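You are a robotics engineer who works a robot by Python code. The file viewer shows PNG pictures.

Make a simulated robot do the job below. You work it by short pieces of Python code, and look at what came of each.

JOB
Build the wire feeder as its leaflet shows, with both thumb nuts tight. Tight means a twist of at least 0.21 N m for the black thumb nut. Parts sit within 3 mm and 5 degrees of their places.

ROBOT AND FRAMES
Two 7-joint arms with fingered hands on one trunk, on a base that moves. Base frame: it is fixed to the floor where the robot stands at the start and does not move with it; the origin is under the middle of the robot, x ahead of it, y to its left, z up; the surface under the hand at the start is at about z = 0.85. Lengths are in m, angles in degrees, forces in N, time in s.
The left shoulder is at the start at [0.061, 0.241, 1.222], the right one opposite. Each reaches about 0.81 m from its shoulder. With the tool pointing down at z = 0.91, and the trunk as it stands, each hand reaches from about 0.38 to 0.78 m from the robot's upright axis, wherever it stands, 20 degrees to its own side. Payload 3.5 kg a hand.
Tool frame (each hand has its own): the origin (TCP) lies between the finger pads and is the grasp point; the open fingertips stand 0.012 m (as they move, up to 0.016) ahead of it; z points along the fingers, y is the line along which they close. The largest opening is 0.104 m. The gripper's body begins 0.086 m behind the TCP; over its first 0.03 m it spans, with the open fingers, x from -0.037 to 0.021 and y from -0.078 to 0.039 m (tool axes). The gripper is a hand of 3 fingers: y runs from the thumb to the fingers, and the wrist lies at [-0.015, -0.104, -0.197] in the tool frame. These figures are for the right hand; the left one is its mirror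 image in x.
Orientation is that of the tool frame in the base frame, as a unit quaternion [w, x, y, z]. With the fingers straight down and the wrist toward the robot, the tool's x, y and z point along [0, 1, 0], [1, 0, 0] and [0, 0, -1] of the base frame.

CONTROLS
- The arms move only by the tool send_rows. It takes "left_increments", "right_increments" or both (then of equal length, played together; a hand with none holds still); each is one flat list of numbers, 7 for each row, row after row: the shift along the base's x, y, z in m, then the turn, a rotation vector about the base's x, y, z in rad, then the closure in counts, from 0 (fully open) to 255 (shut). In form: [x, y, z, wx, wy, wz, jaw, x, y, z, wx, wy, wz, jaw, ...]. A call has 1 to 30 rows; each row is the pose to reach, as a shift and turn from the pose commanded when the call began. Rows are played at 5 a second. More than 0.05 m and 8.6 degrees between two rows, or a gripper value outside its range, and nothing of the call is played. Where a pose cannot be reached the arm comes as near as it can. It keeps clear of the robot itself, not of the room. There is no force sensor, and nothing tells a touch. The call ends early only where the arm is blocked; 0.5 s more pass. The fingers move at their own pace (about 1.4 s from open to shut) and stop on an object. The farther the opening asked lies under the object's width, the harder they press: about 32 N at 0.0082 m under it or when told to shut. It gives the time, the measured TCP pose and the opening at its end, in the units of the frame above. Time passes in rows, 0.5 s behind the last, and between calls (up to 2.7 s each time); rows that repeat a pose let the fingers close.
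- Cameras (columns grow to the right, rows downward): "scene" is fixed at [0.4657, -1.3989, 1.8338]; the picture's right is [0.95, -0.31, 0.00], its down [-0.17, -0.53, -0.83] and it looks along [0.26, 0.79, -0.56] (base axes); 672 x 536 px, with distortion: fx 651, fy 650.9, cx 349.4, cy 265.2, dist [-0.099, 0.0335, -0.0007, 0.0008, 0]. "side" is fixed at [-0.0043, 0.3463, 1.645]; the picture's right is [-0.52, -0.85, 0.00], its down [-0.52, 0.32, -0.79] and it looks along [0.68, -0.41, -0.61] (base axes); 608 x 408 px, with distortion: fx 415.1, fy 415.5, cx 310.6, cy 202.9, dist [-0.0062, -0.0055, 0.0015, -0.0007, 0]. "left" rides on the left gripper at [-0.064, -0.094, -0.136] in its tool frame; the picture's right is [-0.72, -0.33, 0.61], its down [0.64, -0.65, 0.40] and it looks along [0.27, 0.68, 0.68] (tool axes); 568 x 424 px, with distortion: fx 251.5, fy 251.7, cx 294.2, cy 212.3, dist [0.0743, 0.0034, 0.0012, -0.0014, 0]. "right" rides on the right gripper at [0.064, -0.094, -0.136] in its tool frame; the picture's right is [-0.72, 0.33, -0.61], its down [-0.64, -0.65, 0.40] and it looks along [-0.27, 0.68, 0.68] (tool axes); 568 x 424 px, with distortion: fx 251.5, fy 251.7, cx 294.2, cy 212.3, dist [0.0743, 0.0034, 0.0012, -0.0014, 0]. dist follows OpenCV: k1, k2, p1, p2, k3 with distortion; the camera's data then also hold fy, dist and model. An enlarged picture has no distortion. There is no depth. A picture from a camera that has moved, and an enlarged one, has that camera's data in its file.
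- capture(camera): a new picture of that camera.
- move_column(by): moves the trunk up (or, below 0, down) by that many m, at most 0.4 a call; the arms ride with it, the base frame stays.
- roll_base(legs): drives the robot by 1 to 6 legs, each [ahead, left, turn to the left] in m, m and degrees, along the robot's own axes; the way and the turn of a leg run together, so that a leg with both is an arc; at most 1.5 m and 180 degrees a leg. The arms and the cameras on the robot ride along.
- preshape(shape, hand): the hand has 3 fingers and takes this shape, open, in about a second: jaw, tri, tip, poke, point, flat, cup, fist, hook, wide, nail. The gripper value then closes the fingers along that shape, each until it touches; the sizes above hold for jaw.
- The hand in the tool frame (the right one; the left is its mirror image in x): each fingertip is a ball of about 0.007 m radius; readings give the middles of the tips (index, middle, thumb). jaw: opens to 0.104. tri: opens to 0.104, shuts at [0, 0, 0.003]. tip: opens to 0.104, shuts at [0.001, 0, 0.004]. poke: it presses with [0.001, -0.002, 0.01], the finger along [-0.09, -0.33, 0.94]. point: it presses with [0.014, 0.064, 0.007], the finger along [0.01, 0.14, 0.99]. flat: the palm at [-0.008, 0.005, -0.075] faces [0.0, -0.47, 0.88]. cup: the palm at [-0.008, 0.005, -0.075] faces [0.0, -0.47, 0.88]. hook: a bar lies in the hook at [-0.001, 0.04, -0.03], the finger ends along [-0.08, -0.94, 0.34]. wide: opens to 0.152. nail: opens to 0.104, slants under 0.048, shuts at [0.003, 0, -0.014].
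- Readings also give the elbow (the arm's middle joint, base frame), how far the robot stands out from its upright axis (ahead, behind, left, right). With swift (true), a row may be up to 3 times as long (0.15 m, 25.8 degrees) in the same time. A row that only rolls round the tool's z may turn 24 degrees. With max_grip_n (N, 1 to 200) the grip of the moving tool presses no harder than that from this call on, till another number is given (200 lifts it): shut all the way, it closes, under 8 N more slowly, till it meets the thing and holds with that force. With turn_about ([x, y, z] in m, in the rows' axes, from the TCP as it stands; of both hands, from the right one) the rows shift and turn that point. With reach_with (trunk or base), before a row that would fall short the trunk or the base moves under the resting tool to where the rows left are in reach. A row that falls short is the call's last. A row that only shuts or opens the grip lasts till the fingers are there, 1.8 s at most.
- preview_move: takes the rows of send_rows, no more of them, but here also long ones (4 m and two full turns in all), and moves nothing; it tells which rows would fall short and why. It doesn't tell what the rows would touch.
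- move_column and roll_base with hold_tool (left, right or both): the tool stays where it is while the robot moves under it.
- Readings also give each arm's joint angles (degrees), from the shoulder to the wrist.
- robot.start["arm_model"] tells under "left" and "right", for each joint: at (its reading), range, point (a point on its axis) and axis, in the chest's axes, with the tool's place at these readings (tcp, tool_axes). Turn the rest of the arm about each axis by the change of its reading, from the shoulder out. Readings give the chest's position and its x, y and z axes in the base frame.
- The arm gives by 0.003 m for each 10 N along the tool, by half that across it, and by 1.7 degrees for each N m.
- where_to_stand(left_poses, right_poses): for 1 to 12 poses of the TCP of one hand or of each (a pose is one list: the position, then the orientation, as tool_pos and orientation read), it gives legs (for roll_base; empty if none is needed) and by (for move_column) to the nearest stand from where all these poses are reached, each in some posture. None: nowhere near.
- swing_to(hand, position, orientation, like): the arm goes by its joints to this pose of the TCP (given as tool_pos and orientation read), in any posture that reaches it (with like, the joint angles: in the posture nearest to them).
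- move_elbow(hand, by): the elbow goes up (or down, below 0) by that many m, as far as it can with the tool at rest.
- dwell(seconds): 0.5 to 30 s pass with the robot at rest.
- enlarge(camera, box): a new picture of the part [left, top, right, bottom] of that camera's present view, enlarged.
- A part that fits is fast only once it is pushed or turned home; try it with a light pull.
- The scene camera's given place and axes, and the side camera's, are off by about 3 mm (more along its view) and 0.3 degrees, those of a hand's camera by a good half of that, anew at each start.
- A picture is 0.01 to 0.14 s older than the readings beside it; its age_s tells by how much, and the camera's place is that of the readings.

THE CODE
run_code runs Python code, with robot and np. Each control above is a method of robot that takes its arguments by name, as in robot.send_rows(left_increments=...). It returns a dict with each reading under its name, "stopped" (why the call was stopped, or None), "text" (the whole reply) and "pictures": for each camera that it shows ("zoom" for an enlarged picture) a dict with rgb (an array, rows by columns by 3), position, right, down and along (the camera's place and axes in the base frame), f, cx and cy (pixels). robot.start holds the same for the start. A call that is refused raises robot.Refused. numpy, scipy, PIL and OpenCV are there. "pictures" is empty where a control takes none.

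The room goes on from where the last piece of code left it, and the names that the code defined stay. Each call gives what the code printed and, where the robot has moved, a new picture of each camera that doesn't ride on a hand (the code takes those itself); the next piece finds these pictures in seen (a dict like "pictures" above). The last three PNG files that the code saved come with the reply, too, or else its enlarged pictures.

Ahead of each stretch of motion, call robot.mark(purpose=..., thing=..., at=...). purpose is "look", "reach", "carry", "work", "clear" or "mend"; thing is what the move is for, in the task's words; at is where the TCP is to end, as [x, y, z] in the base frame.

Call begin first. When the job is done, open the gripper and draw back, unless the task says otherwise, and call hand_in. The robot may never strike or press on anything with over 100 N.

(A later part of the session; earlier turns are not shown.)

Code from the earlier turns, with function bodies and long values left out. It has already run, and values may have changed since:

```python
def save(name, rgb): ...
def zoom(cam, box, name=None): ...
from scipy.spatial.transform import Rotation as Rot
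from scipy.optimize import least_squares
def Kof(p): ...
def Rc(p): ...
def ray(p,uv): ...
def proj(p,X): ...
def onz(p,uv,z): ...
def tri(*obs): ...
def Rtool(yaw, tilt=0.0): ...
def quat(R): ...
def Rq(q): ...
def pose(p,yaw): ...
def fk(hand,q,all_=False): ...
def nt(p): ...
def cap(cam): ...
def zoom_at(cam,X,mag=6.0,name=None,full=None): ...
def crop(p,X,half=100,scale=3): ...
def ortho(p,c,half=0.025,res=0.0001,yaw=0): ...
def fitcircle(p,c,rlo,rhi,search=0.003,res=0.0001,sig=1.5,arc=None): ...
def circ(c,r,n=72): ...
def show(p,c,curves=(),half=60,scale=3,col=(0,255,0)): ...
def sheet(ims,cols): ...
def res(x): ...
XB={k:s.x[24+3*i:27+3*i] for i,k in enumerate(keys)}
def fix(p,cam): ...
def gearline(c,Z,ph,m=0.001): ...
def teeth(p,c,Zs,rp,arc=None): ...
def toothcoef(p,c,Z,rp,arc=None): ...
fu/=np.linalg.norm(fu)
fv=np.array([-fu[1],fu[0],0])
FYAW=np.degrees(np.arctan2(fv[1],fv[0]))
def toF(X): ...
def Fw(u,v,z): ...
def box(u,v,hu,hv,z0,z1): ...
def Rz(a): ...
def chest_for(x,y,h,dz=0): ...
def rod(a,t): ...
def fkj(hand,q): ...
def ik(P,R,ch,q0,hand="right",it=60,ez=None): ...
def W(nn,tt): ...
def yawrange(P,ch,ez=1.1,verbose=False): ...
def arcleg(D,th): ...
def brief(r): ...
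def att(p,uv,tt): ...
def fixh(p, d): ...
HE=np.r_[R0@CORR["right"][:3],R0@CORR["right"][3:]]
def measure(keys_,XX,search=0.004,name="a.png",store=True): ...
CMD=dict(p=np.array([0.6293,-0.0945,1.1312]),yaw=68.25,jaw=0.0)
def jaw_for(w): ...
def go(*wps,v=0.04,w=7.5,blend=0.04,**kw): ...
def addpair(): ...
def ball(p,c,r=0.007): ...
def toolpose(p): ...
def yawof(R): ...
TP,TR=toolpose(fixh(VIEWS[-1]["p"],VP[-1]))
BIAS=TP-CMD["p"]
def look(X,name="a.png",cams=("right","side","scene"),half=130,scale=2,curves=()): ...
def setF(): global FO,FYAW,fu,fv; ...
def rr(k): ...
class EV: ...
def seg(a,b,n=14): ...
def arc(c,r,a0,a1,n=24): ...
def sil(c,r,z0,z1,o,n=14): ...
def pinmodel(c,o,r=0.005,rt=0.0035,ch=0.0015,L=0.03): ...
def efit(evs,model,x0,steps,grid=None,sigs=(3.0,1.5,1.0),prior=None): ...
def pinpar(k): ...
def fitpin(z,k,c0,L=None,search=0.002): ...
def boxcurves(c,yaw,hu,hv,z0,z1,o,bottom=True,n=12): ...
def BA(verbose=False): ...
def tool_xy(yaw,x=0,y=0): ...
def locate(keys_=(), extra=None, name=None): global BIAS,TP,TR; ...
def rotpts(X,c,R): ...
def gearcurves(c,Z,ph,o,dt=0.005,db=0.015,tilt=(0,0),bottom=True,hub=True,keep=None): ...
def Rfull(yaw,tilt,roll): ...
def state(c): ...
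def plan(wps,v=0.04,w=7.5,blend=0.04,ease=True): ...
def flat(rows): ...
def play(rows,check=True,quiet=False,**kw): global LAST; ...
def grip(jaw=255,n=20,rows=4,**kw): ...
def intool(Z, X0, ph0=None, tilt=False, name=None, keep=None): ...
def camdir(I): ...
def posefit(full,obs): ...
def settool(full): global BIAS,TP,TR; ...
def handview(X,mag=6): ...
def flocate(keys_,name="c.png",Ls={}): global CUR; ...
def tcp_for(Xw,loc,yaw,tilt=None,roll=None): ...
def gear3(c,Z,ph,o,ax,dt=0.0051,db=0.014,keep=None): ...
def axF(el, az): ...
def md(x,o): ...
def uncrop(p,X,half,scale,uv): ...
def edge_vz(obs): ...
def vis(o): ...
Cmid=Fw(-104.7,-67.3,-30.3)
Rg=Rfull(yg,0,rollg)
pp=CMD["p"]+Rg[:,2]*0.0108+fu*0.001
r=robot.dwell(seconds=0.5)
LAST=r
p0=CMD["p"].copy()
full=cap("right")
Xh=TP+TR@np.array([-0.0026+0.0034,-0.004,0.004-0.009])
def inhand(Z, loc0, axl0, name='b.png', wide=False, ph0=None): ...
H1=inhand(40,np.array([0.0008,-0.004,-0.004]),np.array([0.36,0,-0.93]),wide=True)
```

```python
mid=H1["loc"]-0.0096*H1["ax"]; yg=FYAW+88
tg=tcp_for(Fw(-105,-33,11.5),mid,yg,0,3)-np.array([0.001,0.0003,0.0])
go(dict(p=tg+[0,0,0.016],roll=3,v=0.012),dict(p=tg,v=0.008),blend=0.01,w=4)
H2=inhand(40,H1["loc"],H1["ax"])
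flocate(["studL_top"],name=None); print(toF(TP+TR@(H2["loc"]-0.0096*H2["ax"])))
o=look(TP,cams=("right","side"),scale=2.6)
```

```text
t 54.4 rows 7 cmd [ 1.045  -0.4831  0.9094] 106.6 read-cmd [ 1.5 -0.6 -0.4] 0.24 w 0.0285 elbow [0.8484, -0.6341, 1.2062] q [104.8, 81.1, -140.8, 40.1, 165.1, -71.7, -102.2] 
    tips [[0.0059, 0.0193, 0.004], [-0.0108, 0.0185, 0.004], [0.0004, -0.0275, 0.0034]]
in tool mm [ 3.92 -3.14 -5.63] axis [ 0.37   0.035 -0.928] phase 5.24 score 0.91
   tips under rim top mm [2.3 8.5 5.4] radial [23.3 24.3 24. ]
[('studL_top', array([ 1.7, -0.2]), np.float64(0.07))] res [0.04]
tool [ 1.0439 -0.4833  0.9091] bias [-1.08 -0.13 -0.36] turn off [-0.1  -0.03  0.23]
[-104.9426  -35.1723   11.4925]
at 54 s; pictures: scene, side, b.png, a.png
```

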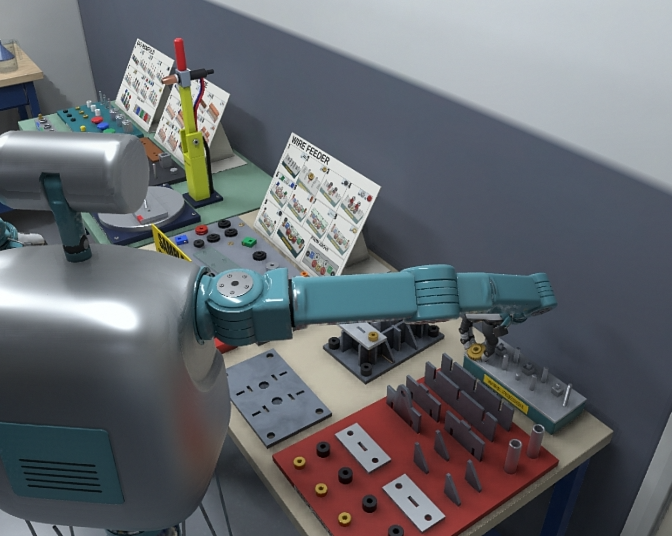

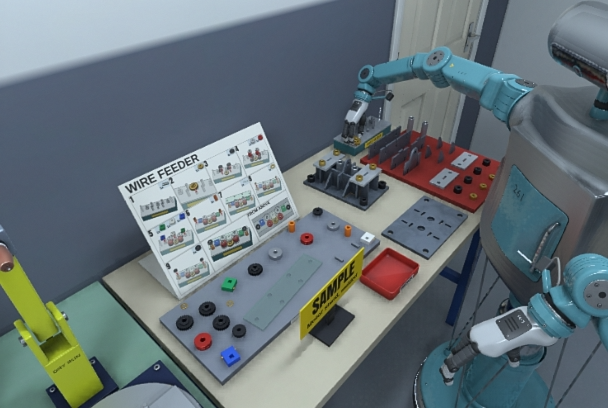

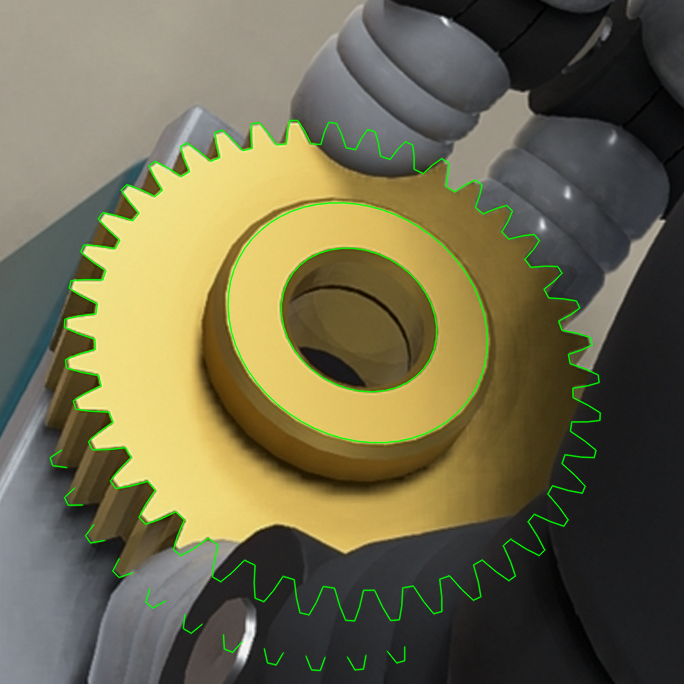

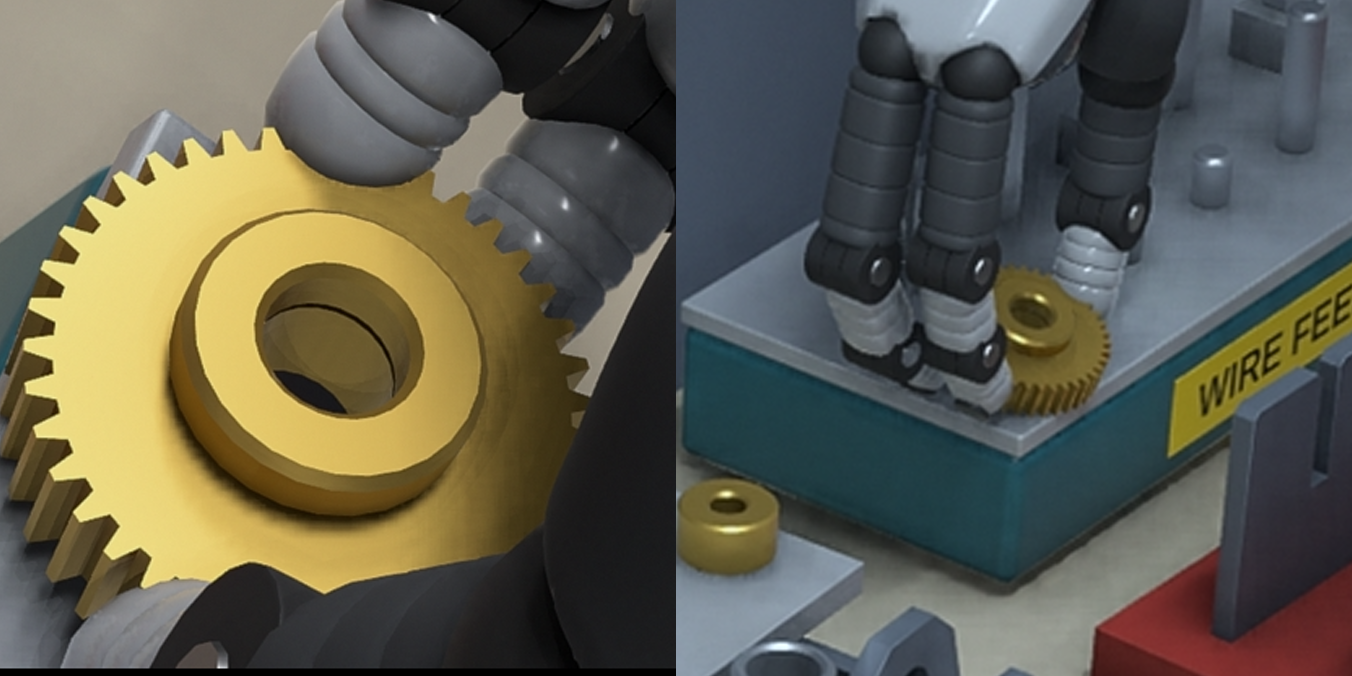

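```python
pp=CMD["p"]+fv*0.0045
play([state(dict(CMD,p=pp)),state(dict(CMD,p=pp-[0,0,0.0005]))],check=False,quiet=True)
grip(jaw_for(0.05),14,2)
yawp=FYAW-58
Xg=Fw(-105,-31,14.5)
h=tcp_for(Xg+[0,0,0.062],np.array([-0.0026,-0.001,-0.002]),yawp,-1.1,0)
p0=CMD["p"].copy()
go(dict(p=p0+[0,0,0.068]-fv*0.012,roll=0,v=0.025),dict(p=h,yaw=yawp,tilt=-1.1),w=8.3,blend=0.01)
CUR=np.zeros(6)
o=look(Xg,cams=("right","scene","side"),scale=2)
```

```text
t 56.7 rows 2 cmd [ 1.0493 -0.4817  0.9089] 106.6 read-cmd [-0.6 -0.4 -0.1] 0.24 w 0.0497 elbow [0.8473, -0.6285, 1.2011] q [98.3, 80.1, -134.1, 37.2, 165.0, -73.2, -102.4] 
    tips [[0.0066, 0.0319, 0.0036], [-0.0109, 0.033, 0.0039], [0.0006, -0.0327, 0.0031]]
t 61.6 rows 22 cmd [ 1.0508 -0.484   0.9688] -39.4 read-cmd [ 1.3 -0.7 -1.3] 0.0 w 0.0501 elbow [0.8369, -0.6744, 1.2139] q [97.0, 90.0, -101.3, 91.8, 54.1, -93.1, 112.0] 
    tips [[0.0066, 0.0319, 0.0036], [-0.0109, 0.033, 0.0039], [0.0006, -0.0327, 0.0031]]
at 62 s; pictures: scene, side, a.png
```

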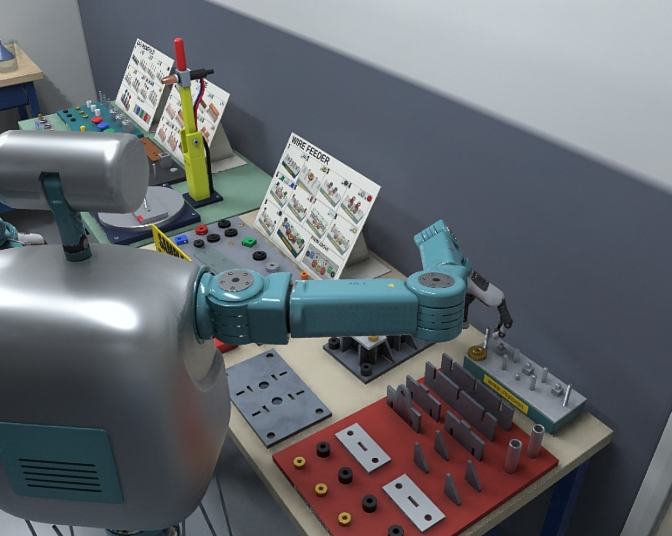

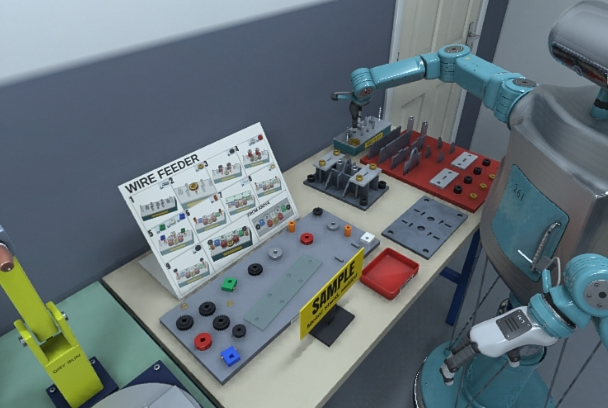

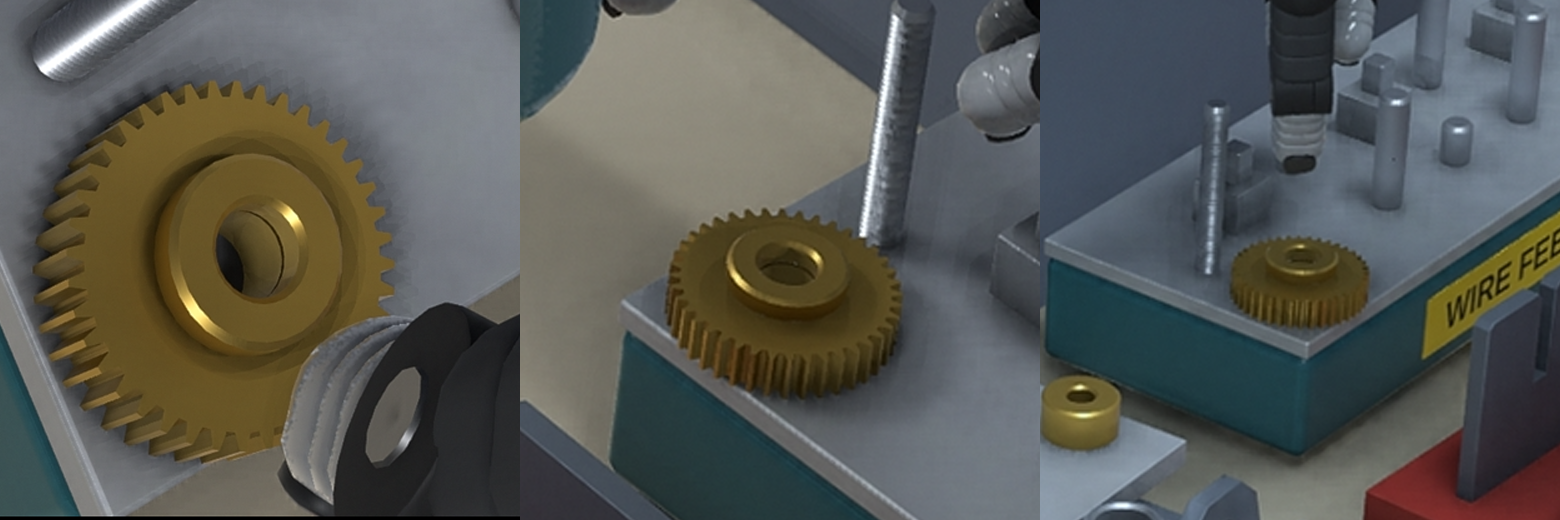

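```python
flocate(["studL_top","shFL_top"],name="c.png")
def fitgear(Z,X0,cams=("right","scene"),name="b.png",search=0.005,tilt=False,keep=None):
    zs_=[handview(X0-[0,0,0.004],5) if c=="right" else fix(zoom_at(c,X0),c) for c in cams]; evs=[EV(z) for z in zs_]
    c,r_,s_=fitcircle(zs_[0],X0,0.0057,0.0064,search)
    ph,s_=efit(evs[:1],lambda x,o:gearcurves(c,Z,x[0],o,0.0051,bottom=False,hub=False,keep=keep),[0],[0.01],grid=[np.arange(0,2*np.pi/Z,0.01)],sigs=(2.5,))
    v=(c-evs[0].o)/np.linalg.norm(c-evs[0].o); a=np.cross(v,[0,0,1.]); a/=np.linalg.norm(a); b=np.cross(v,a)
    md=lambda y,o: gearcurves(c+y[0]*a+y[1]*b+y[2]*v,Z,y[3],o,0.0051,0.014,tilt=(y[4],y[5]) if tilt else (0,0),keep=keep)
    n_=6 if tilt else 4
    y,s_=efit(evs,md,[0,0,0,ph[0],0,0][:n_],[0.0002,0.0002,0.0005,0.005,0.01,0.01][:n_],grid=[[0],[0],np.arange(-0.003,0.0031,0.0005)]+[[0]]*(n_-3),sigs=(2.5,1.5,1))
    X=c+y[0]*a+y[1]*b+y[2]*v
    print("gear",X,"F",toF(X).round(2),"phase",round(np.degrees(y[3])%(360/Z),2),"lean",np.degrees(y[4:]).round(2),"score",round(s_,2),"in tool",(TR.T@(X-TP)*1000).round(2))
    if name: save(name,sheet([show(z,X-[0,0,0.004],md(y,e.o),*( (170,1.6) if cm=="right" else (68,4))) for z,e,cm in zip(zs_,evs,cams)],len(cams)))
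    return X,y[3]
Xg,phg=fitgear(40,Xg)
```

```text
[('studL_top', array([0.1, 1.7]), np.float64(0.51)), ('shFL_top', array([1.2, 0.3]), np.float64(0.26))] res [0.73 0.4 ]
tool [ 1.0511 -0.4851  0.9664] bias [ 0.24 -1.06 -2.42] turn off [0.12 0.02 0.1 ]
gear [ 1.0491 -0.4866  0.909 ] F [-103.55  -30.74   14.74] phase 1.63 lean [] score 1.06 in tool [-2.56 -1.55 57.34]
at 62 s; pictures: c.png, b.png
```

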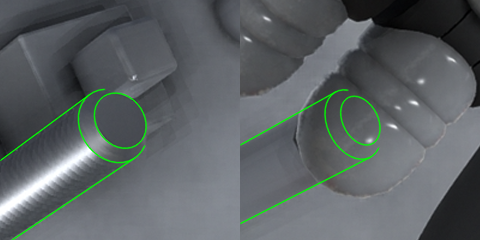

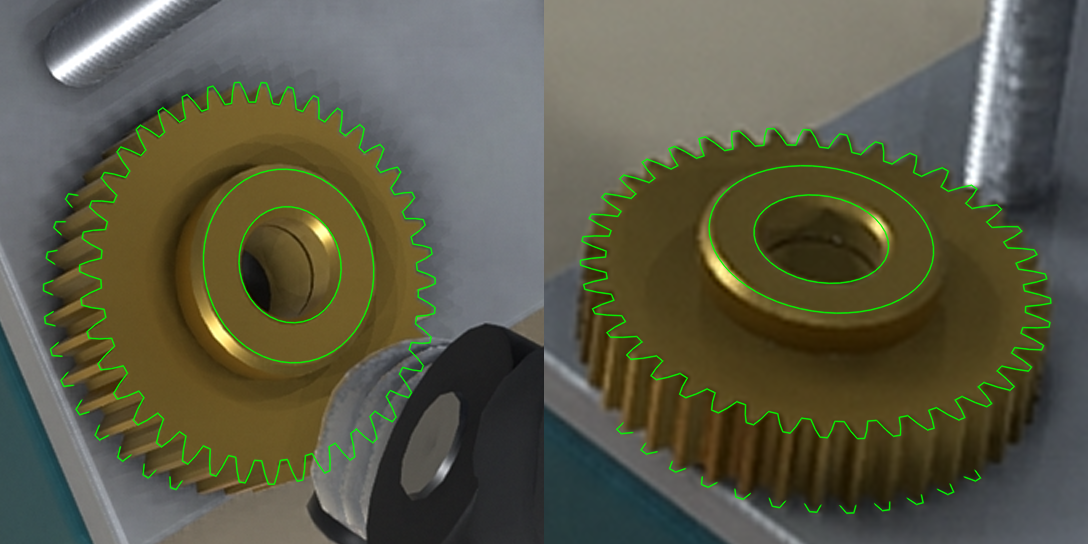

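```python
def flocate(keys_,name="c.png",Ls={},smin=0.45,extra=()):
    global CUR
    CUR=np.zeros(6); full=cap("right"); obs=[]; ims=[]; used=[]
    for k in keys_:
        X=XB[k]; u,v=proj(fixh(full,HE),X)
        if not(12<u<556 and 12<v<412): print(k,"out of view"); continue
        z=handview(X-[0,0,0.006]); c,s_,cv=fitpin(z,k,X,L=Ls.get(k),search=0.0024)
        v=c-z["position"]; used.append((k,((c-X)[:2]*1000).round(1).tolist(),round(float(s_),2))); ims.append(show(z,c,cv,100,1.2))
        if s_>smin: obs.append((X,Rc(z)@v/np.linalg.norm(v)))
    obs+=list(extra)
    if obs: CUR,rs=posefit(full,obs); print(used,"res",(np.linalg.norm(rs,axis=1)*0.15).round(2))
    else: print("no pins",used)
    settool(full)
    if name and ims: save(name,sheet(ims,len(ims)))
flocate(["studL_top"],name=None)
Xg,phg=fitgear(40,Xg,name=None)
tl=-2.2
g=tcp_for([Xg[0],Xg[1],0],np.array([-0.0026,-0.0015,0.0]),yawp,tl,0); g[2]=Xg[2]-0.0032
g=g-[BIAS[0],BIAS[1],0]
robot.mark(purpose="mend",thing="brass gear",at=[float(x) for x in g])
go(dict(p=g+[0,0,0.02],tilt=tl,v=0.02),dict(p=g,v=0.008),blend=0.01)
flocate(["studL_top"],name=None)
H=inhand(40,TR.T@(Xg-TP),TR.T@[0,0,1.])
o=look(Xg,cams=("right","scene","side"),scale=2)
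```

```text
[('studL_top', [0.2, 1.7], 0.49)] res [0.03]
tool [ 1.0512 -0.4851  0.9674] bias [ 0.4  -1.15 -1.45] turn off [ 0.05 -0.04  0.18]
gear [ 1.0492 -0.487   0.9094] F [-103.15  -30.76   15.09] phase 1.43 lean [] score 1.18 in tool [-2.8  -1.5  57.96]
t 63.1 rows 6 cmd [ 1.0516 -0.4848  0.9062] -39.4 read-cmd [ 1.4  1.1 -0.3] 0.16 w 0.0501 elbow [0.8419, -0.6563, 1.2066] q [89.2, 86.0, -105.6, 88.0, 53.6, -84.0, 119.1] 
    tips [[0.0066, 0.0319, 0.0036], [-0.0109, 0.033, 0.0039], [0.0006, -0.0327, 0.0031]]
[('studL_top', [0.3, -0.0], 0.62)] res [0.01]
tool [ 1.0514 -0.4839  0.9066] bias [-0.18  0.9   0.43] turn off [-0.17  0.12  0.06]
in tool mm [-3.93 -0.21 -2.73] axis [-0.007  0.035 -0.999] phase 4.9 score 0.47
   tips under rim top mm [0.2 0.3 1.9] radial [34.  34.1 32.6]
at 63 s; pictures: scene, side, b.png, a.png
```

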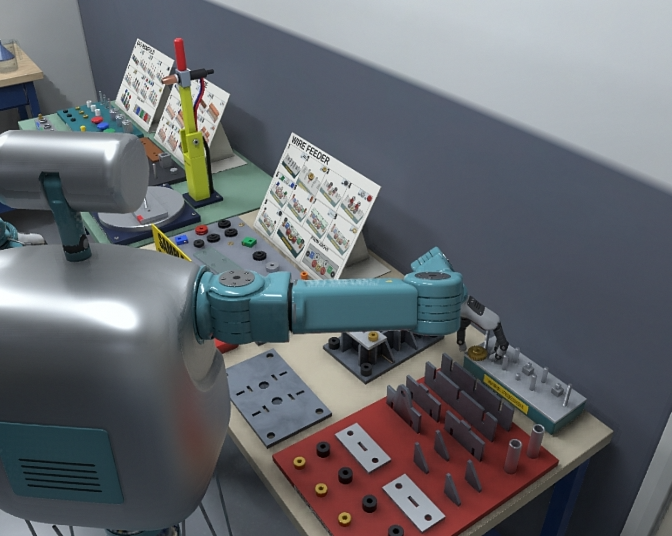

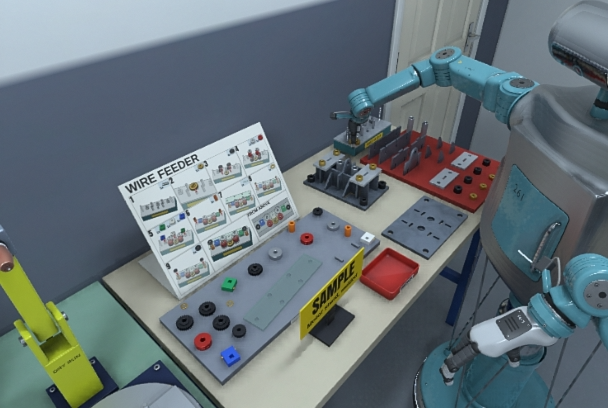

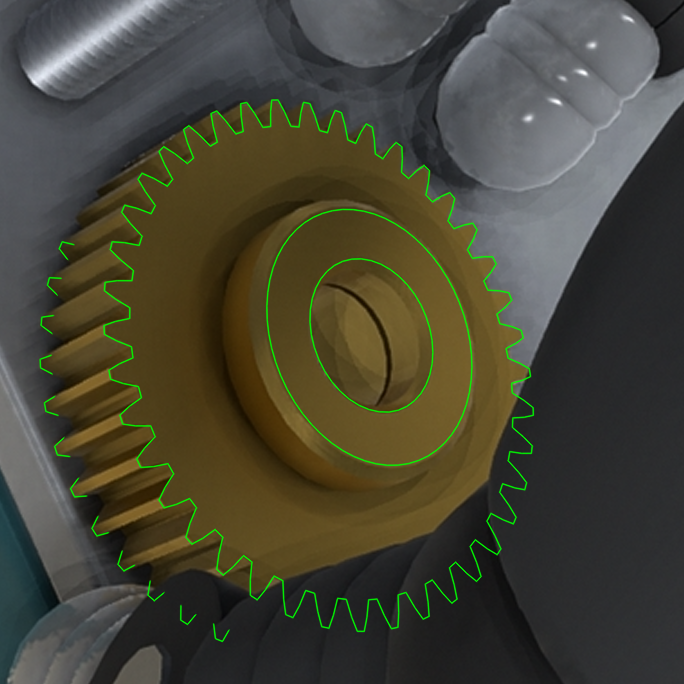

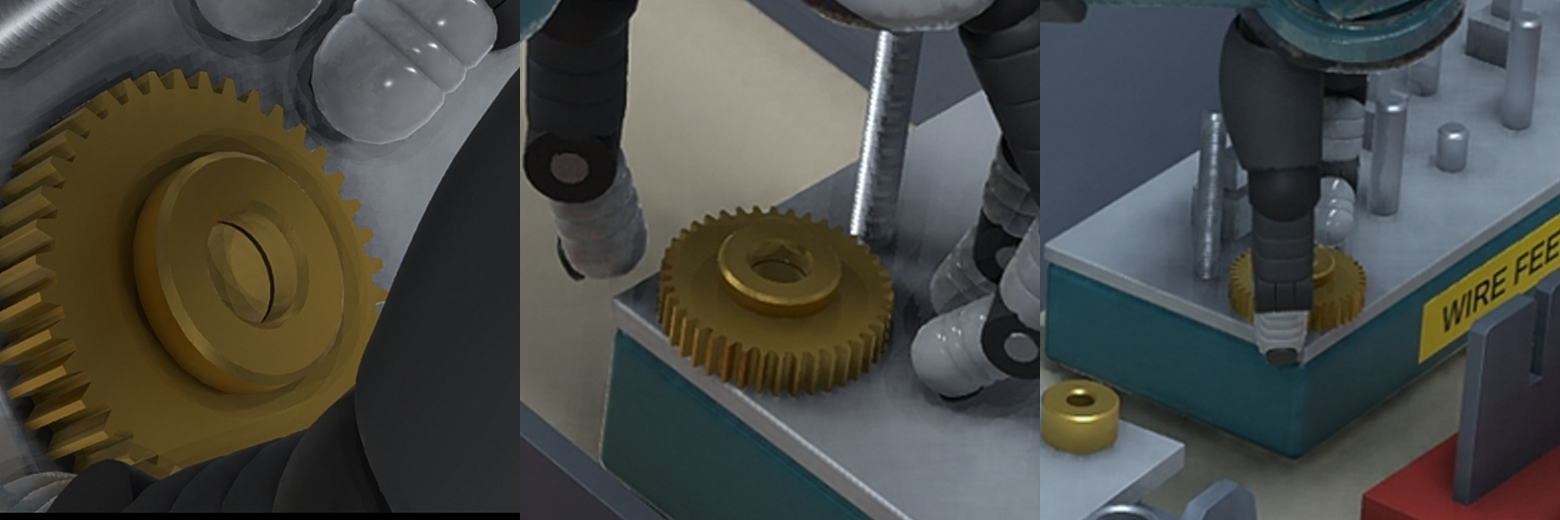

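```python
pp=CMD["p"]+tool_xy(yawp,-0.001)-[0,0,0.0007]
play([state(dict(CMD,p=pp,jaw=255))]*10,check=False,max_grip_n=12)
H1=inhand(40,np.array([-0.0028,-0.003,-0.003]),H["ax"])
o=look(Xg,cams=("right","scene"),scale=2.6)
```

```text
t 65.1 rows 10 cmd [ 1.051  -0.4856  0.9055] -39.4 read-cmd [-0.8  2.   0.4] 0.11 w 0.0332 elbow [0.8437, -0.659, 1.2042] q [89.2, 86.1, -105.6, 88.2, 53.7, -83.9, 119.2] 
    tips [[0.0072, 0.0207, 0.0028], [-0.0104, 0.0217, 0.0031], [0.0016, -0.0252, 0.0031]]
in tool mm [-3.23 -0.1  -2.55] axis [-0.007  0.02  -1.   ] phase 3.24 score 0.4
   tips under rim top mm [-0.1  0.1  1.1] radial [23.3 23.1 25.4]
at 65 s; pictures: scene, side, b.png, a.png
```

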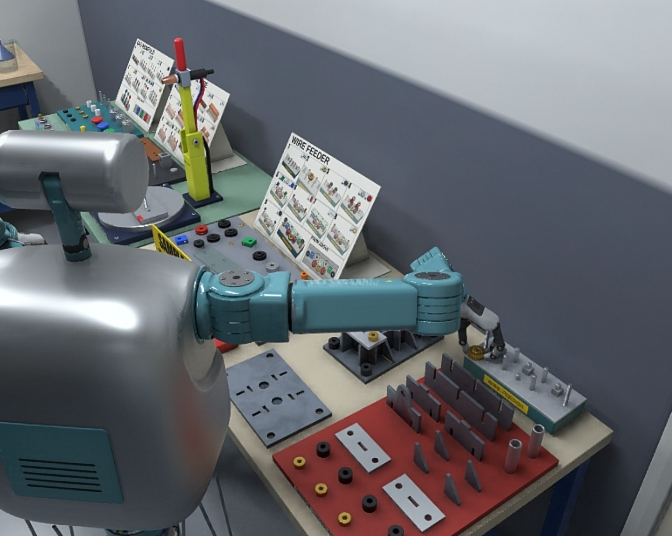

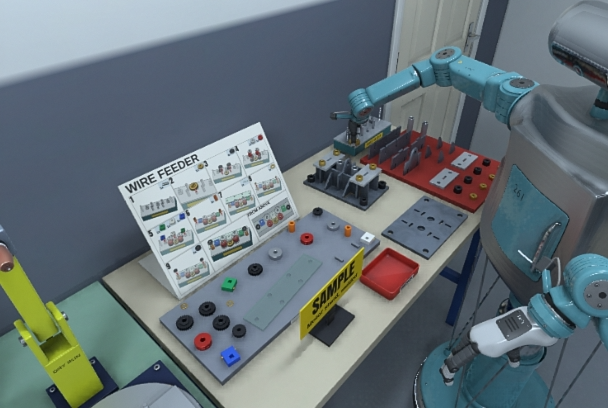

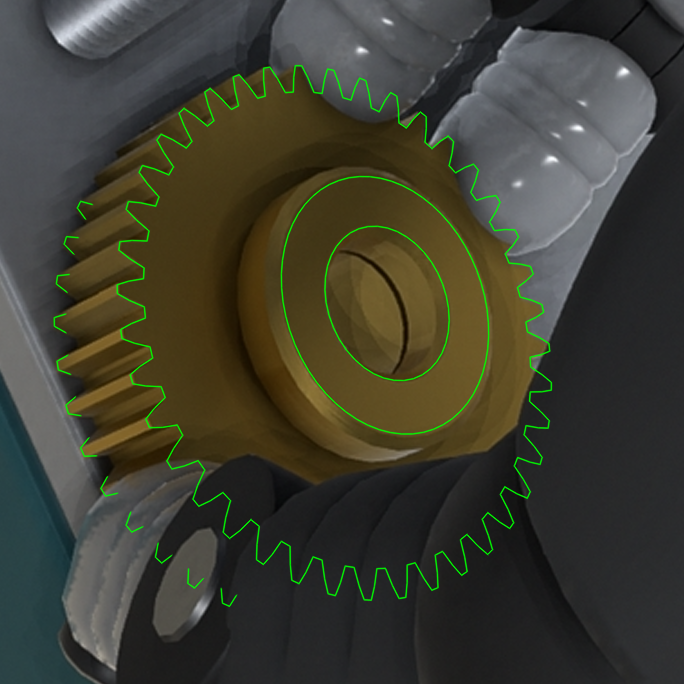

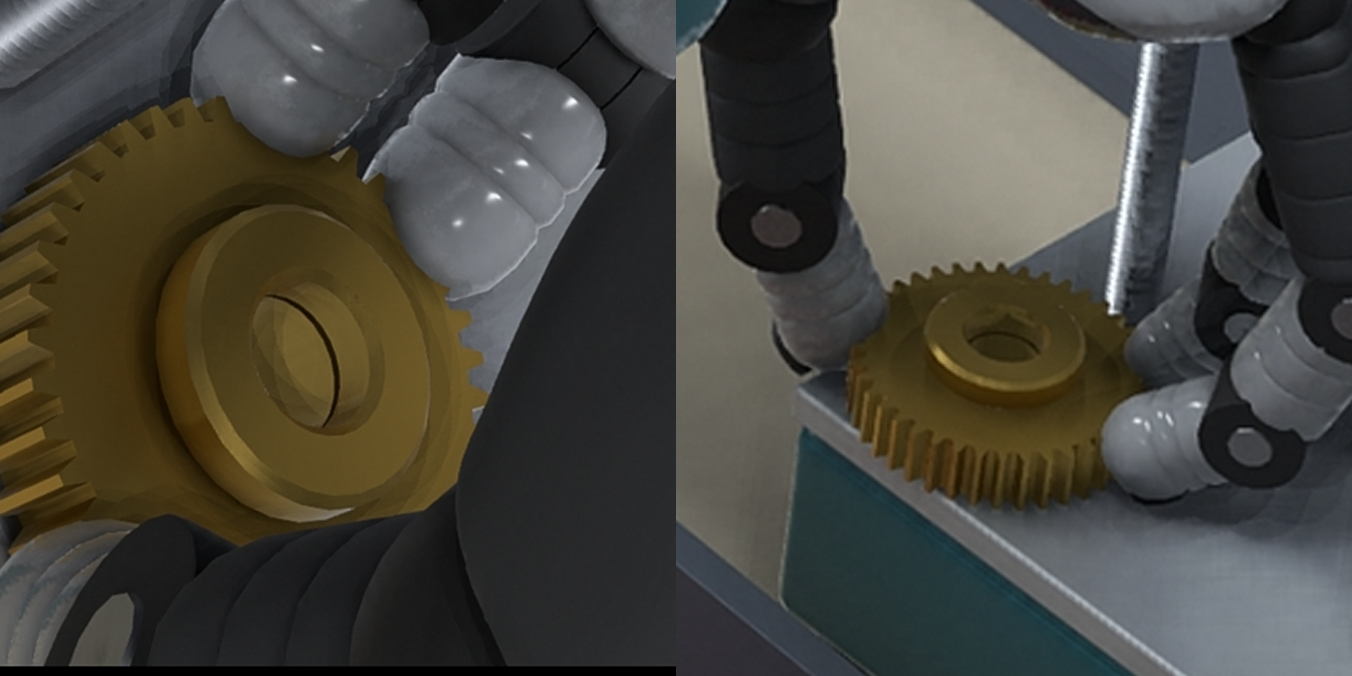

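```python
yawp=FYAW-55
robot.mark(purpose="carry",thing="brass gear",at=[float(x) for x in Fw(0,-18.17,22)])
loc=H1["loc"]; h=tcp_for(Fw(0,-18.17,35+15),loc,yawp)-[0,0,0.0]
p0=CMD["p"].copy()
go(dict(p=p0+[0,0,0.046],v=0.012),dict(p=h+[0,0,0.01],yaw=yawp,v=0.018),dict(p=h,v=0.01),blend=0.018)
H2=inhand(40,H1["loc"],H1["ax"])
flocate(["studL_top","shBL_top","shFL_top"])
o=look(TP+TR@H2["loc"]-[0,0,0.015],cams=("right","scene"),scale=2.6)
```

```text
t 67.8 rows 12 cmd [ 1.096  -0.5783  0.9418] -36.4 read-cmd [ 0.6  1.2 -2.2] -0.18 w 0.0329 elbow [0.8187, -0.722, 1.2114] q [96.8, 100.1, -106.3, 86.6, 50.6, -78.2, 101.3] 
    tips [[0.0071, 0.0219, 0.0022], [-0.0104, 0.0217, 0.0031], [0.0016, -0.0252, 0.0031]]
in tool mm [-2.97  0.25 -3.12] axis [-0.037  0.027 -0.999] phase 3.3 score 0.43
   tips under rim top mm [-0.   0.2  2. ] radial [23.9 22.9 25.6]
[('studL_top', [0.6, -0.9], 0.86), ('shBL_top', [0.7, -0.8], 0.57), ('shFL_top', [0.8, -0.8], 0.69)] res [0.09 0.04 0.04]
tool [ 1.0966 -0.578   0.9401] bias [ 0.54  0.33 -1.62] turn off [-0.08 -0.14  0.  ]
at 68 s; pictures: scene, side, b.png, c.png, a.png
```

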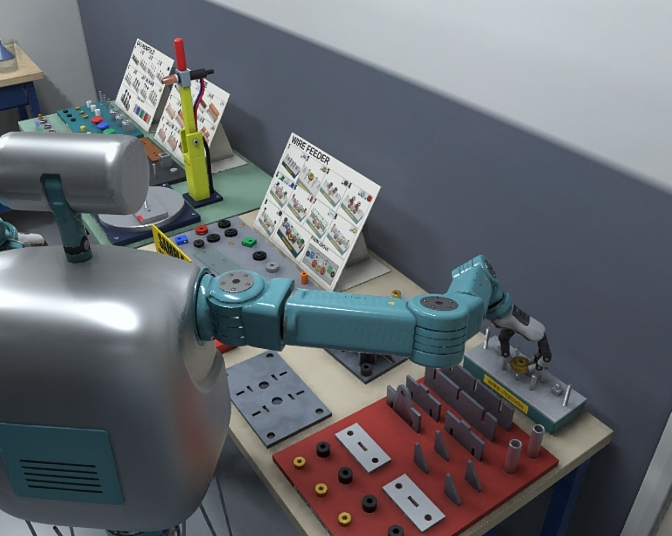

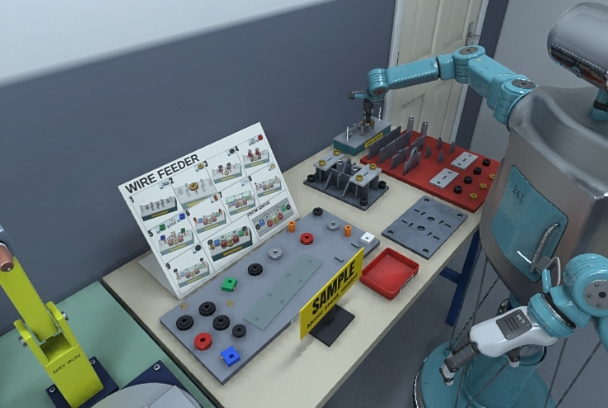

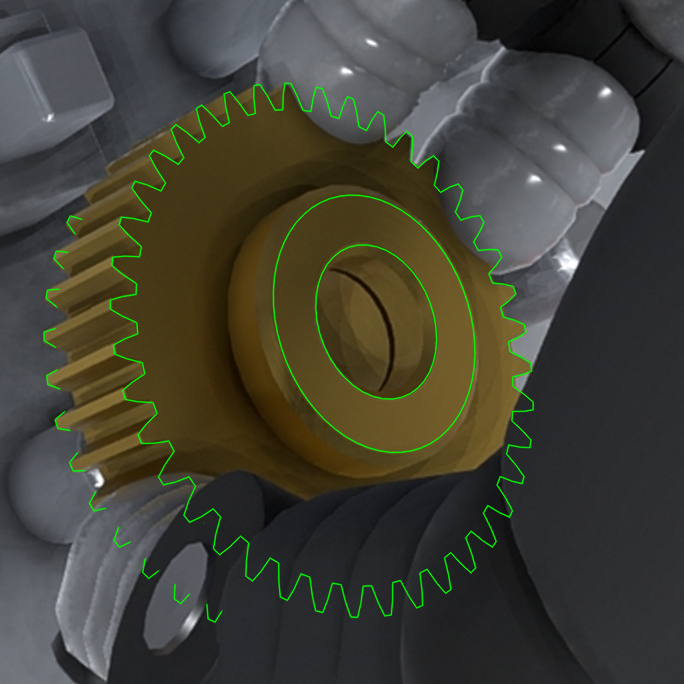

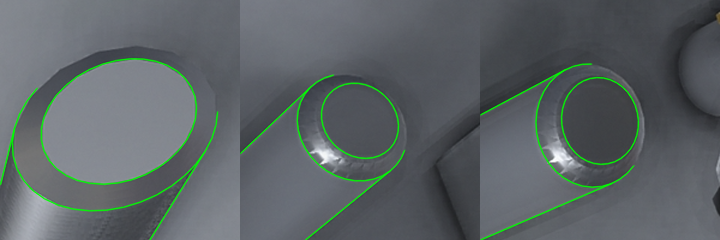

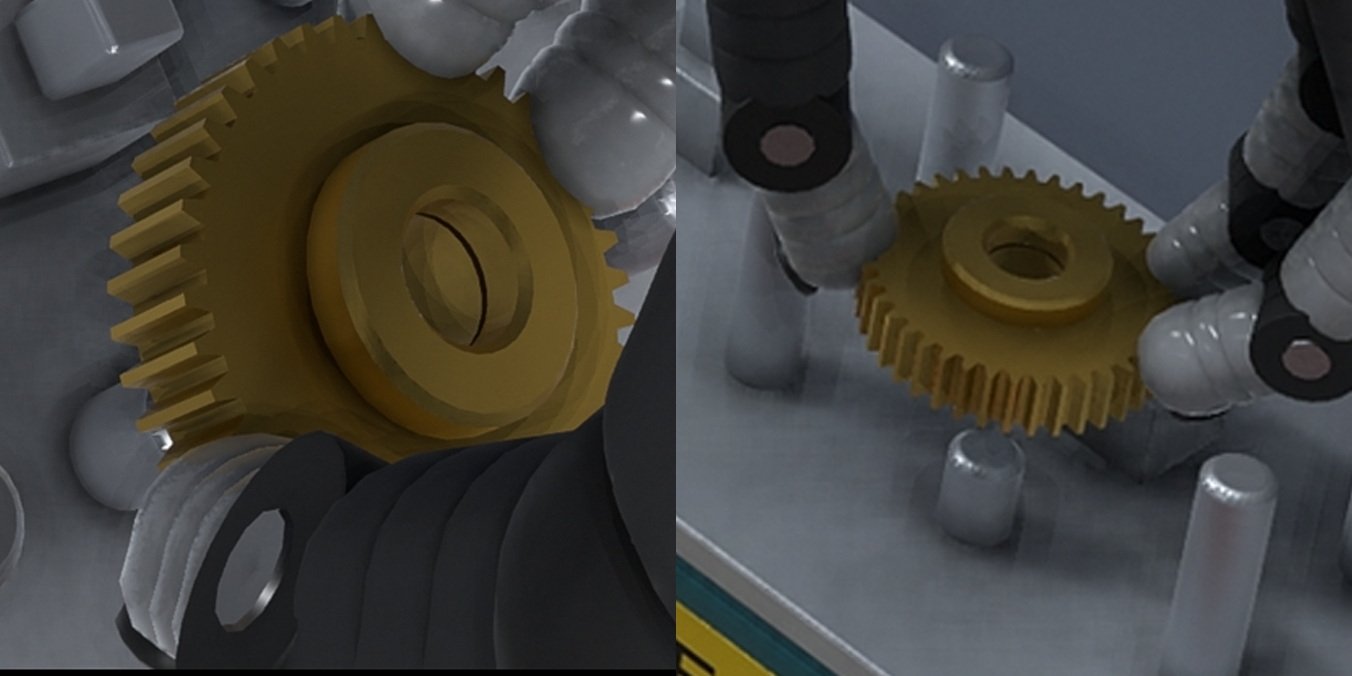

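```python
def fitgear(Z,X0,cams=("right","scene"),name="b.png",search=0.004,tilt=False,keep=None,lean0=(0,0)):
    zs_=[handview(X0-[0,0,0.004],5) if c=="right" else fix(zoom_at(c,X0),c) for c in cams]; evs=[EV(z) for z in zs_]
    c,r_,s_=fitcircle(zs_[0],X0,0.0057,0.0064,search)
    ph,s_=efit(evs[:1],lambda x,o:gearcurves(c,Z,x[0],o,0.0051,bottom=False,hub=False,keep=keep,tilt=lean0),[0],[0.01],grid=[np.arange(0,2*np.pi/Z,0.01)],sigs=(2.5,))
    v=(c-evs[0].o)/np.linalg.norm(c-evs[0].o); a=np.cross(v,[0,0,1.]); a/=np.linalg.norm(a); b=np.cross(v,a)
    md=lambda y,o: gearcurves(c+y[0]*a+y[1]*b+y[2]*v,Z,y[3],o,0.0051,0.014,tilt=(y[4],y[5]) if tilt else (0,0),keep=keep)
    n_=6 if tilt else 4
    y,s_=efit(evs,md,[0,0,0,ph[0],lean0[0],lean0[1]][:n_],[0.0002,0.0002,0.0005,0.005,0.01,0.01][:n_],grid=[[0],[0],np.arange(-0.003,0.0031,0.0005)]+[[0]]*(n_-3),sigs=(2.5,1.5,1))
    X=c+y[0]*a+y[1]*b+y[2]*v; axw=Rot.from_rotvec([y[4],y[5],0]).apply([0,0,1.]) if tilt else np.array([0,0,1.])
    print("gear",X,"F",toF(X).round(2),"phase",round(np.degrees(y[3])%(360/Z),2),"lean",np.degrees(y[4:]).round(2),"score",round(s_,2),"in tool",(TR.T@(X-TP)*1000).round(2))
    if name: save(name,sheet([show(z,X-[0,0,0.004],md(y,e.o),*( (170,1.6) if cm=="right" else (68,4))) for z,e,cm in zip(zs_,evs,cams)],len(cams)))
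    return X,y[3],axw
def lean_of(ax): return (-ax[1],ax[0])
def level(axw,yaw=None):
    # tilt and roll of the command that stand the held part's axis upright
    Rcmd=Rfull(CMD["yaw"],CMD["tilt"],CMD["roll"]); al=Rcmd.T@axw
    s=least_squares(lambda x:(Rfull(0,x[0],x[1])@al)[:2],[CMD["tilt"],CMD["roll"]]); return s.x
def aim(Xnow,Xto,yaw=None,tilt=None,roll=None):
    # command that brings the held point Xnow to Xto
    Rcmd=Rfull(CMD["yaw"],CMD["tilt"],CMD["roll"]); l=Rcmd.T@(Xnow-TP)
    d=dict(yaw=CMD["yaw"] if yaw is None else yaw,tilt=CMD["tilt"] if tilt is None else tilt,roll=CMD["roll"] if roll is None else roll)
    d["p"]=np.array(Xto)-Rfull(d["yaw"],d["tilt"],d["roll"])@l-BIAS; return d
Xh,ph,axw=fitgear(40,TP+TR@H2["loc"],tilt=True,lean0=lean_of(TR@H2["ax"]))
tl,rl=level(axw); print(tl,rl)
```

```text
gear [ 1.0948 -0.5799  0.944 ] F [ -0.61 -17.11  49.7 ] phase 2.7 lean [ 1.25 -1.11] score 1.0 in tool [-2.6  -0.17 -3.87]
-2.047378690737511 -1.669696839425679
at 68 s; pictures: b.png
```

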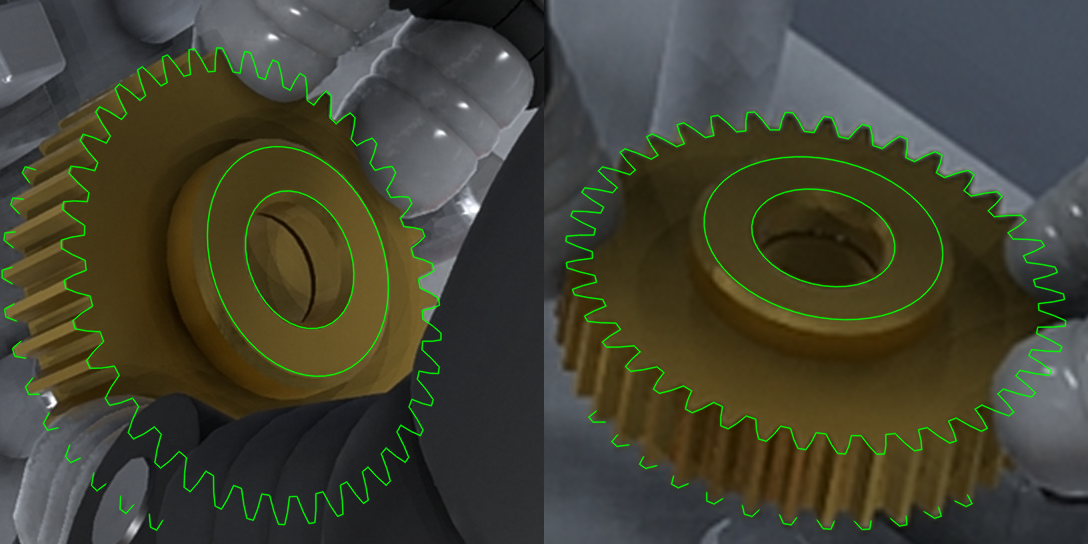

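```python
go(dict(aim(Xh,Fw(0,-18.17,32.0),tilt=tl,roll=rl),v=0.007))
flocate(["studL_top","shBL_top","shFL_top"],name=None)
Xh,ph,axw=fitgear(40,Fw(0,-18.17,32),tilt=True)
o=look(Xh-[0,0,0.005],cams=("right","scene"),scale=2.6)
```

```text
t 68.9 rows 4 cmd [ 1.0951 -0.5793  0.924 ] -36.4 read-cmd [-1.1 -0.4  0.6] -0.05 w 0.0329 elbow [0.8218, -0.7133, 1.2074] q [95.2, 98.4, -108.2, 84.8, 51.6, -76.5, 102.2] 
    tips [[0.0071, 0.0219, 0.0022], [-0.0104, 0.0217, 0.0031], [0.0016, -0.0252, 0.0031]]
[('studL_top', [0.5, 0.4], 0.82), ('shBL_top', [0.6, 0.6], 0.63), ('shFL_top', [0.7, 0.6], 0.66)] res [0.07 0.03 0.06]
tool [ 1.0951 -0.5794  0.9238] bias [-0.08 -0.03 -0.22] turn off [ 0.02 -0.2   0.05]
gear [ 1.0936 -0.5822  0.9264] F [  1.25 -18.92  32.14] phase 2.98 lean [-0.2  -0.77] score 0.66 in tool [-3.23  0.67 -2.57]
at 69 s; pictures: scene, side, b.png, a.png
```

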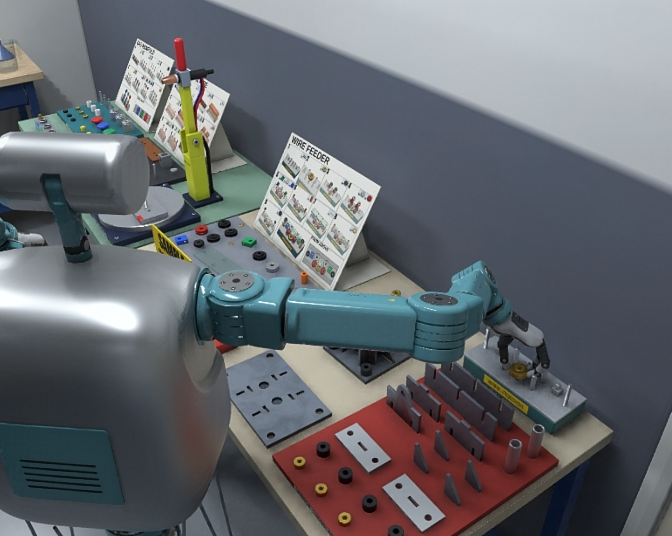

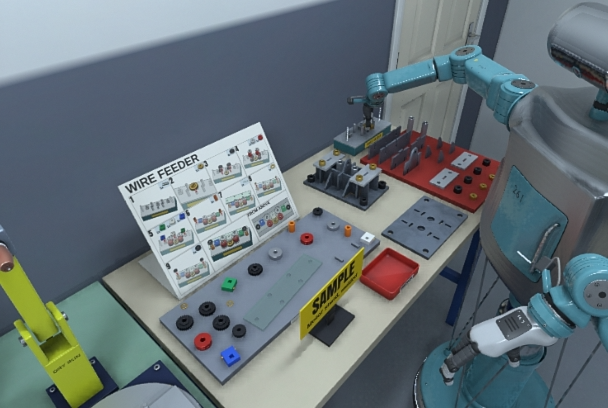

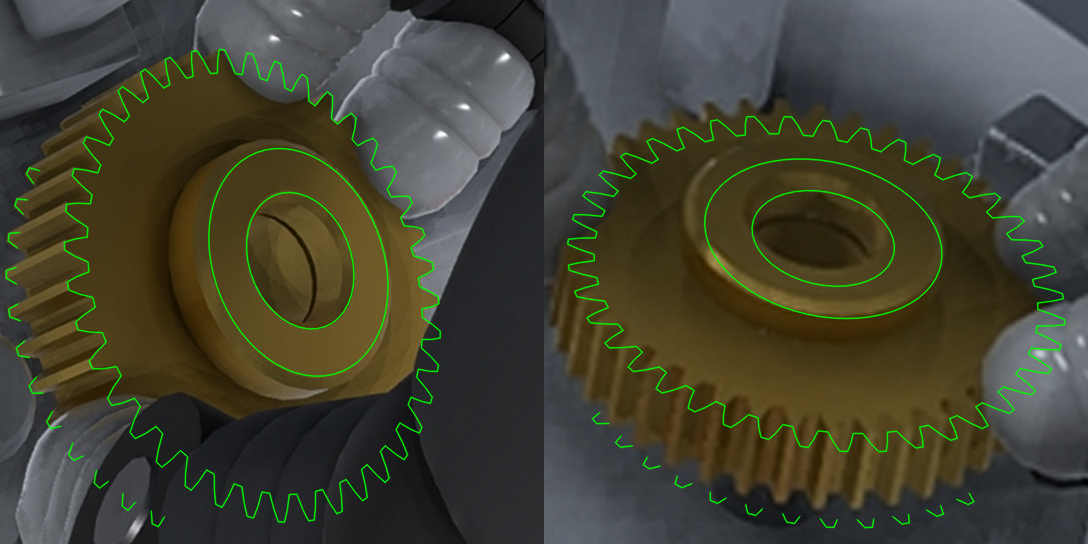

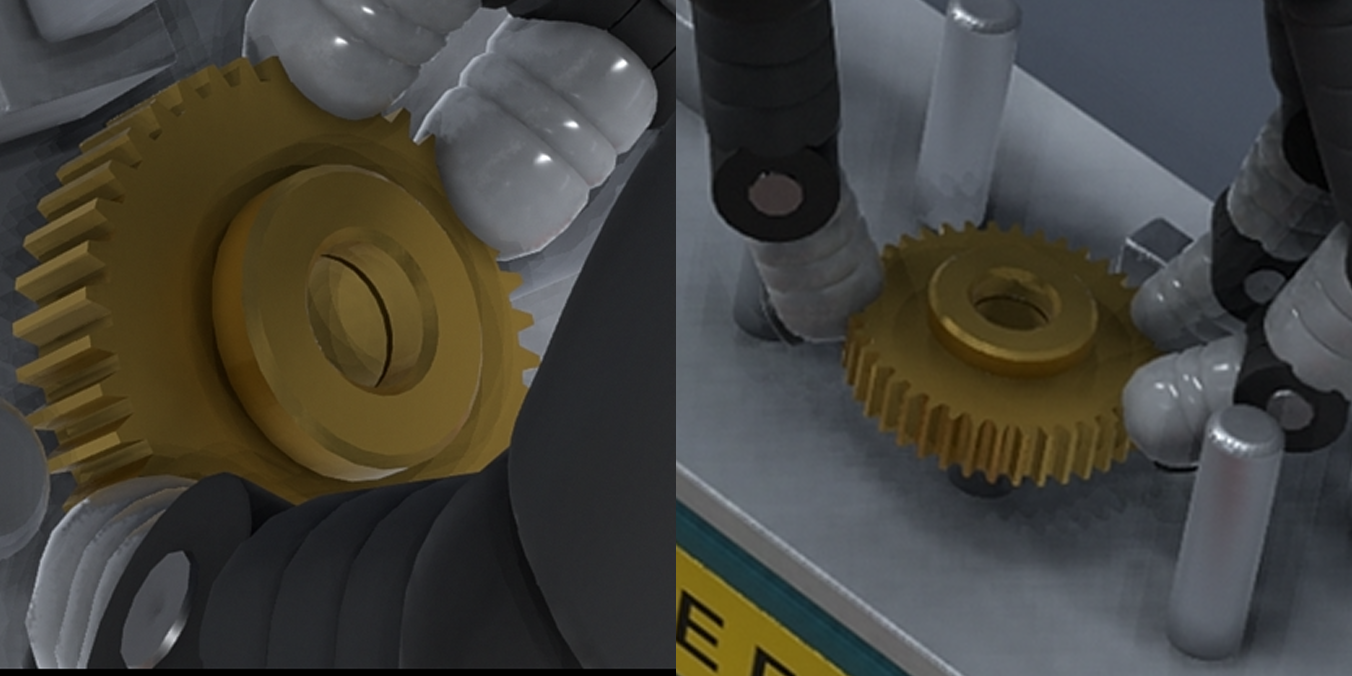

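```python
def fitgear(Z,X0,cams=("right","scene"),name="b.png",search=0.004,tilt=False,keep=None,lean0=(0,0)):
    zs_=[handview(X0-[0,0,0.004],5) if c=="right" else fix(zoom_at(c,X0),c) for c in cams]; evs=[EV(z) for z in zs_]
    c,r_,s_=fitcircle(zs_[0],X0,0.0057,0.0064,search)
    ph,s_=efit(evs[:1],lambda x,o:gearcurves(c,Z,x[0],o,0.0051,bottom=False,hub=False,keep=keep,tilt=lean0),[0],[0.01],grid=[np.arange(0,2*np.pi/Z,0.01)],sigs=(2.5,))
    v=(c-evs[0].o)/np.linalg.norm(c-evs[0].o); a=np.cross(v,[0,0,1.]); a/=np.linalg.norm(a); b=np.cross(v,a)
    md=lambda y,o: gearcurves(c+y[0]*a+y[1]*b+y[2]*v,Z,y[3],o,0.0051,0.014,tilt=(y[4],y[5]) if tilt else (0,0),keep=keep)
    n_=6 if tilt else 4; y0=np.array([0,0,0,ph[0],lean0[0],lean0[1]][:n_]); stp=np.array([0.0002,0.0002,0.0005,0.005,0.01,0.01][:n_])
    y,s_=efit(evs[:1],md,y0,stp,sigs=(2.5,1.5))
    if len(evs)>1:
        sc=lambda d:sum(e.score(md(y+np.eye(n_)[2]*d,e.o),1.0) for e in evs[1:])
        ds=np.arange(-0.004,0.0041,0.0002); S=np.array([sc(d) for d in ds]); idx=[i for i in np.argsort(-S) if S[i]>=S[max(i-1,0)] and S[i]>=S[min(i+1,len(S)-1)]][:2]
        y,s_=max([efit(evs,md,y+np.eye(n_)[2]*ds[i],stp*0.6,sigs=(1.3,1.0)) for i in idx],key=lambda r:r[1])
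    X=c+y[0]*a+y[1]*b+y[2]*v; axw=Rot.from_rotvec([y[4],y[5],0]).apply([0,0,1.]) if tilt else np.array([0,0,1.])
    print("gear",X,"F",toF(X).round(2),"phase",round(np.degrees(y[3])%(360/Z),2),"lean",np.degrees(y[4:]).round(2),"score",round(s_,2),"in tool",(TR.T@(X-TP)*1000).round(2))
    if name: save(name,sheet([show(z,X-[0,0,0.004],md(y,e.o),*( (170,1.6) if cm=="right" else (68,4))) for z,e,cm in zip(zs_,evs,cams)],len(cams)))
    return X,y[3],axw
Xh,ph,axw=fitgear(40,Fw(0,-18.17,33.3),tilt=True)
```

```text
gear [ 1.0933 -0.5812  0.9277] F [  0.13 -18.9   33.43] phase 2.76 lean [ 0.15 -0.11] score 0.89 in tool [-2.6  -0.19 -3.91]
at 69 s; pictures: b.png
```

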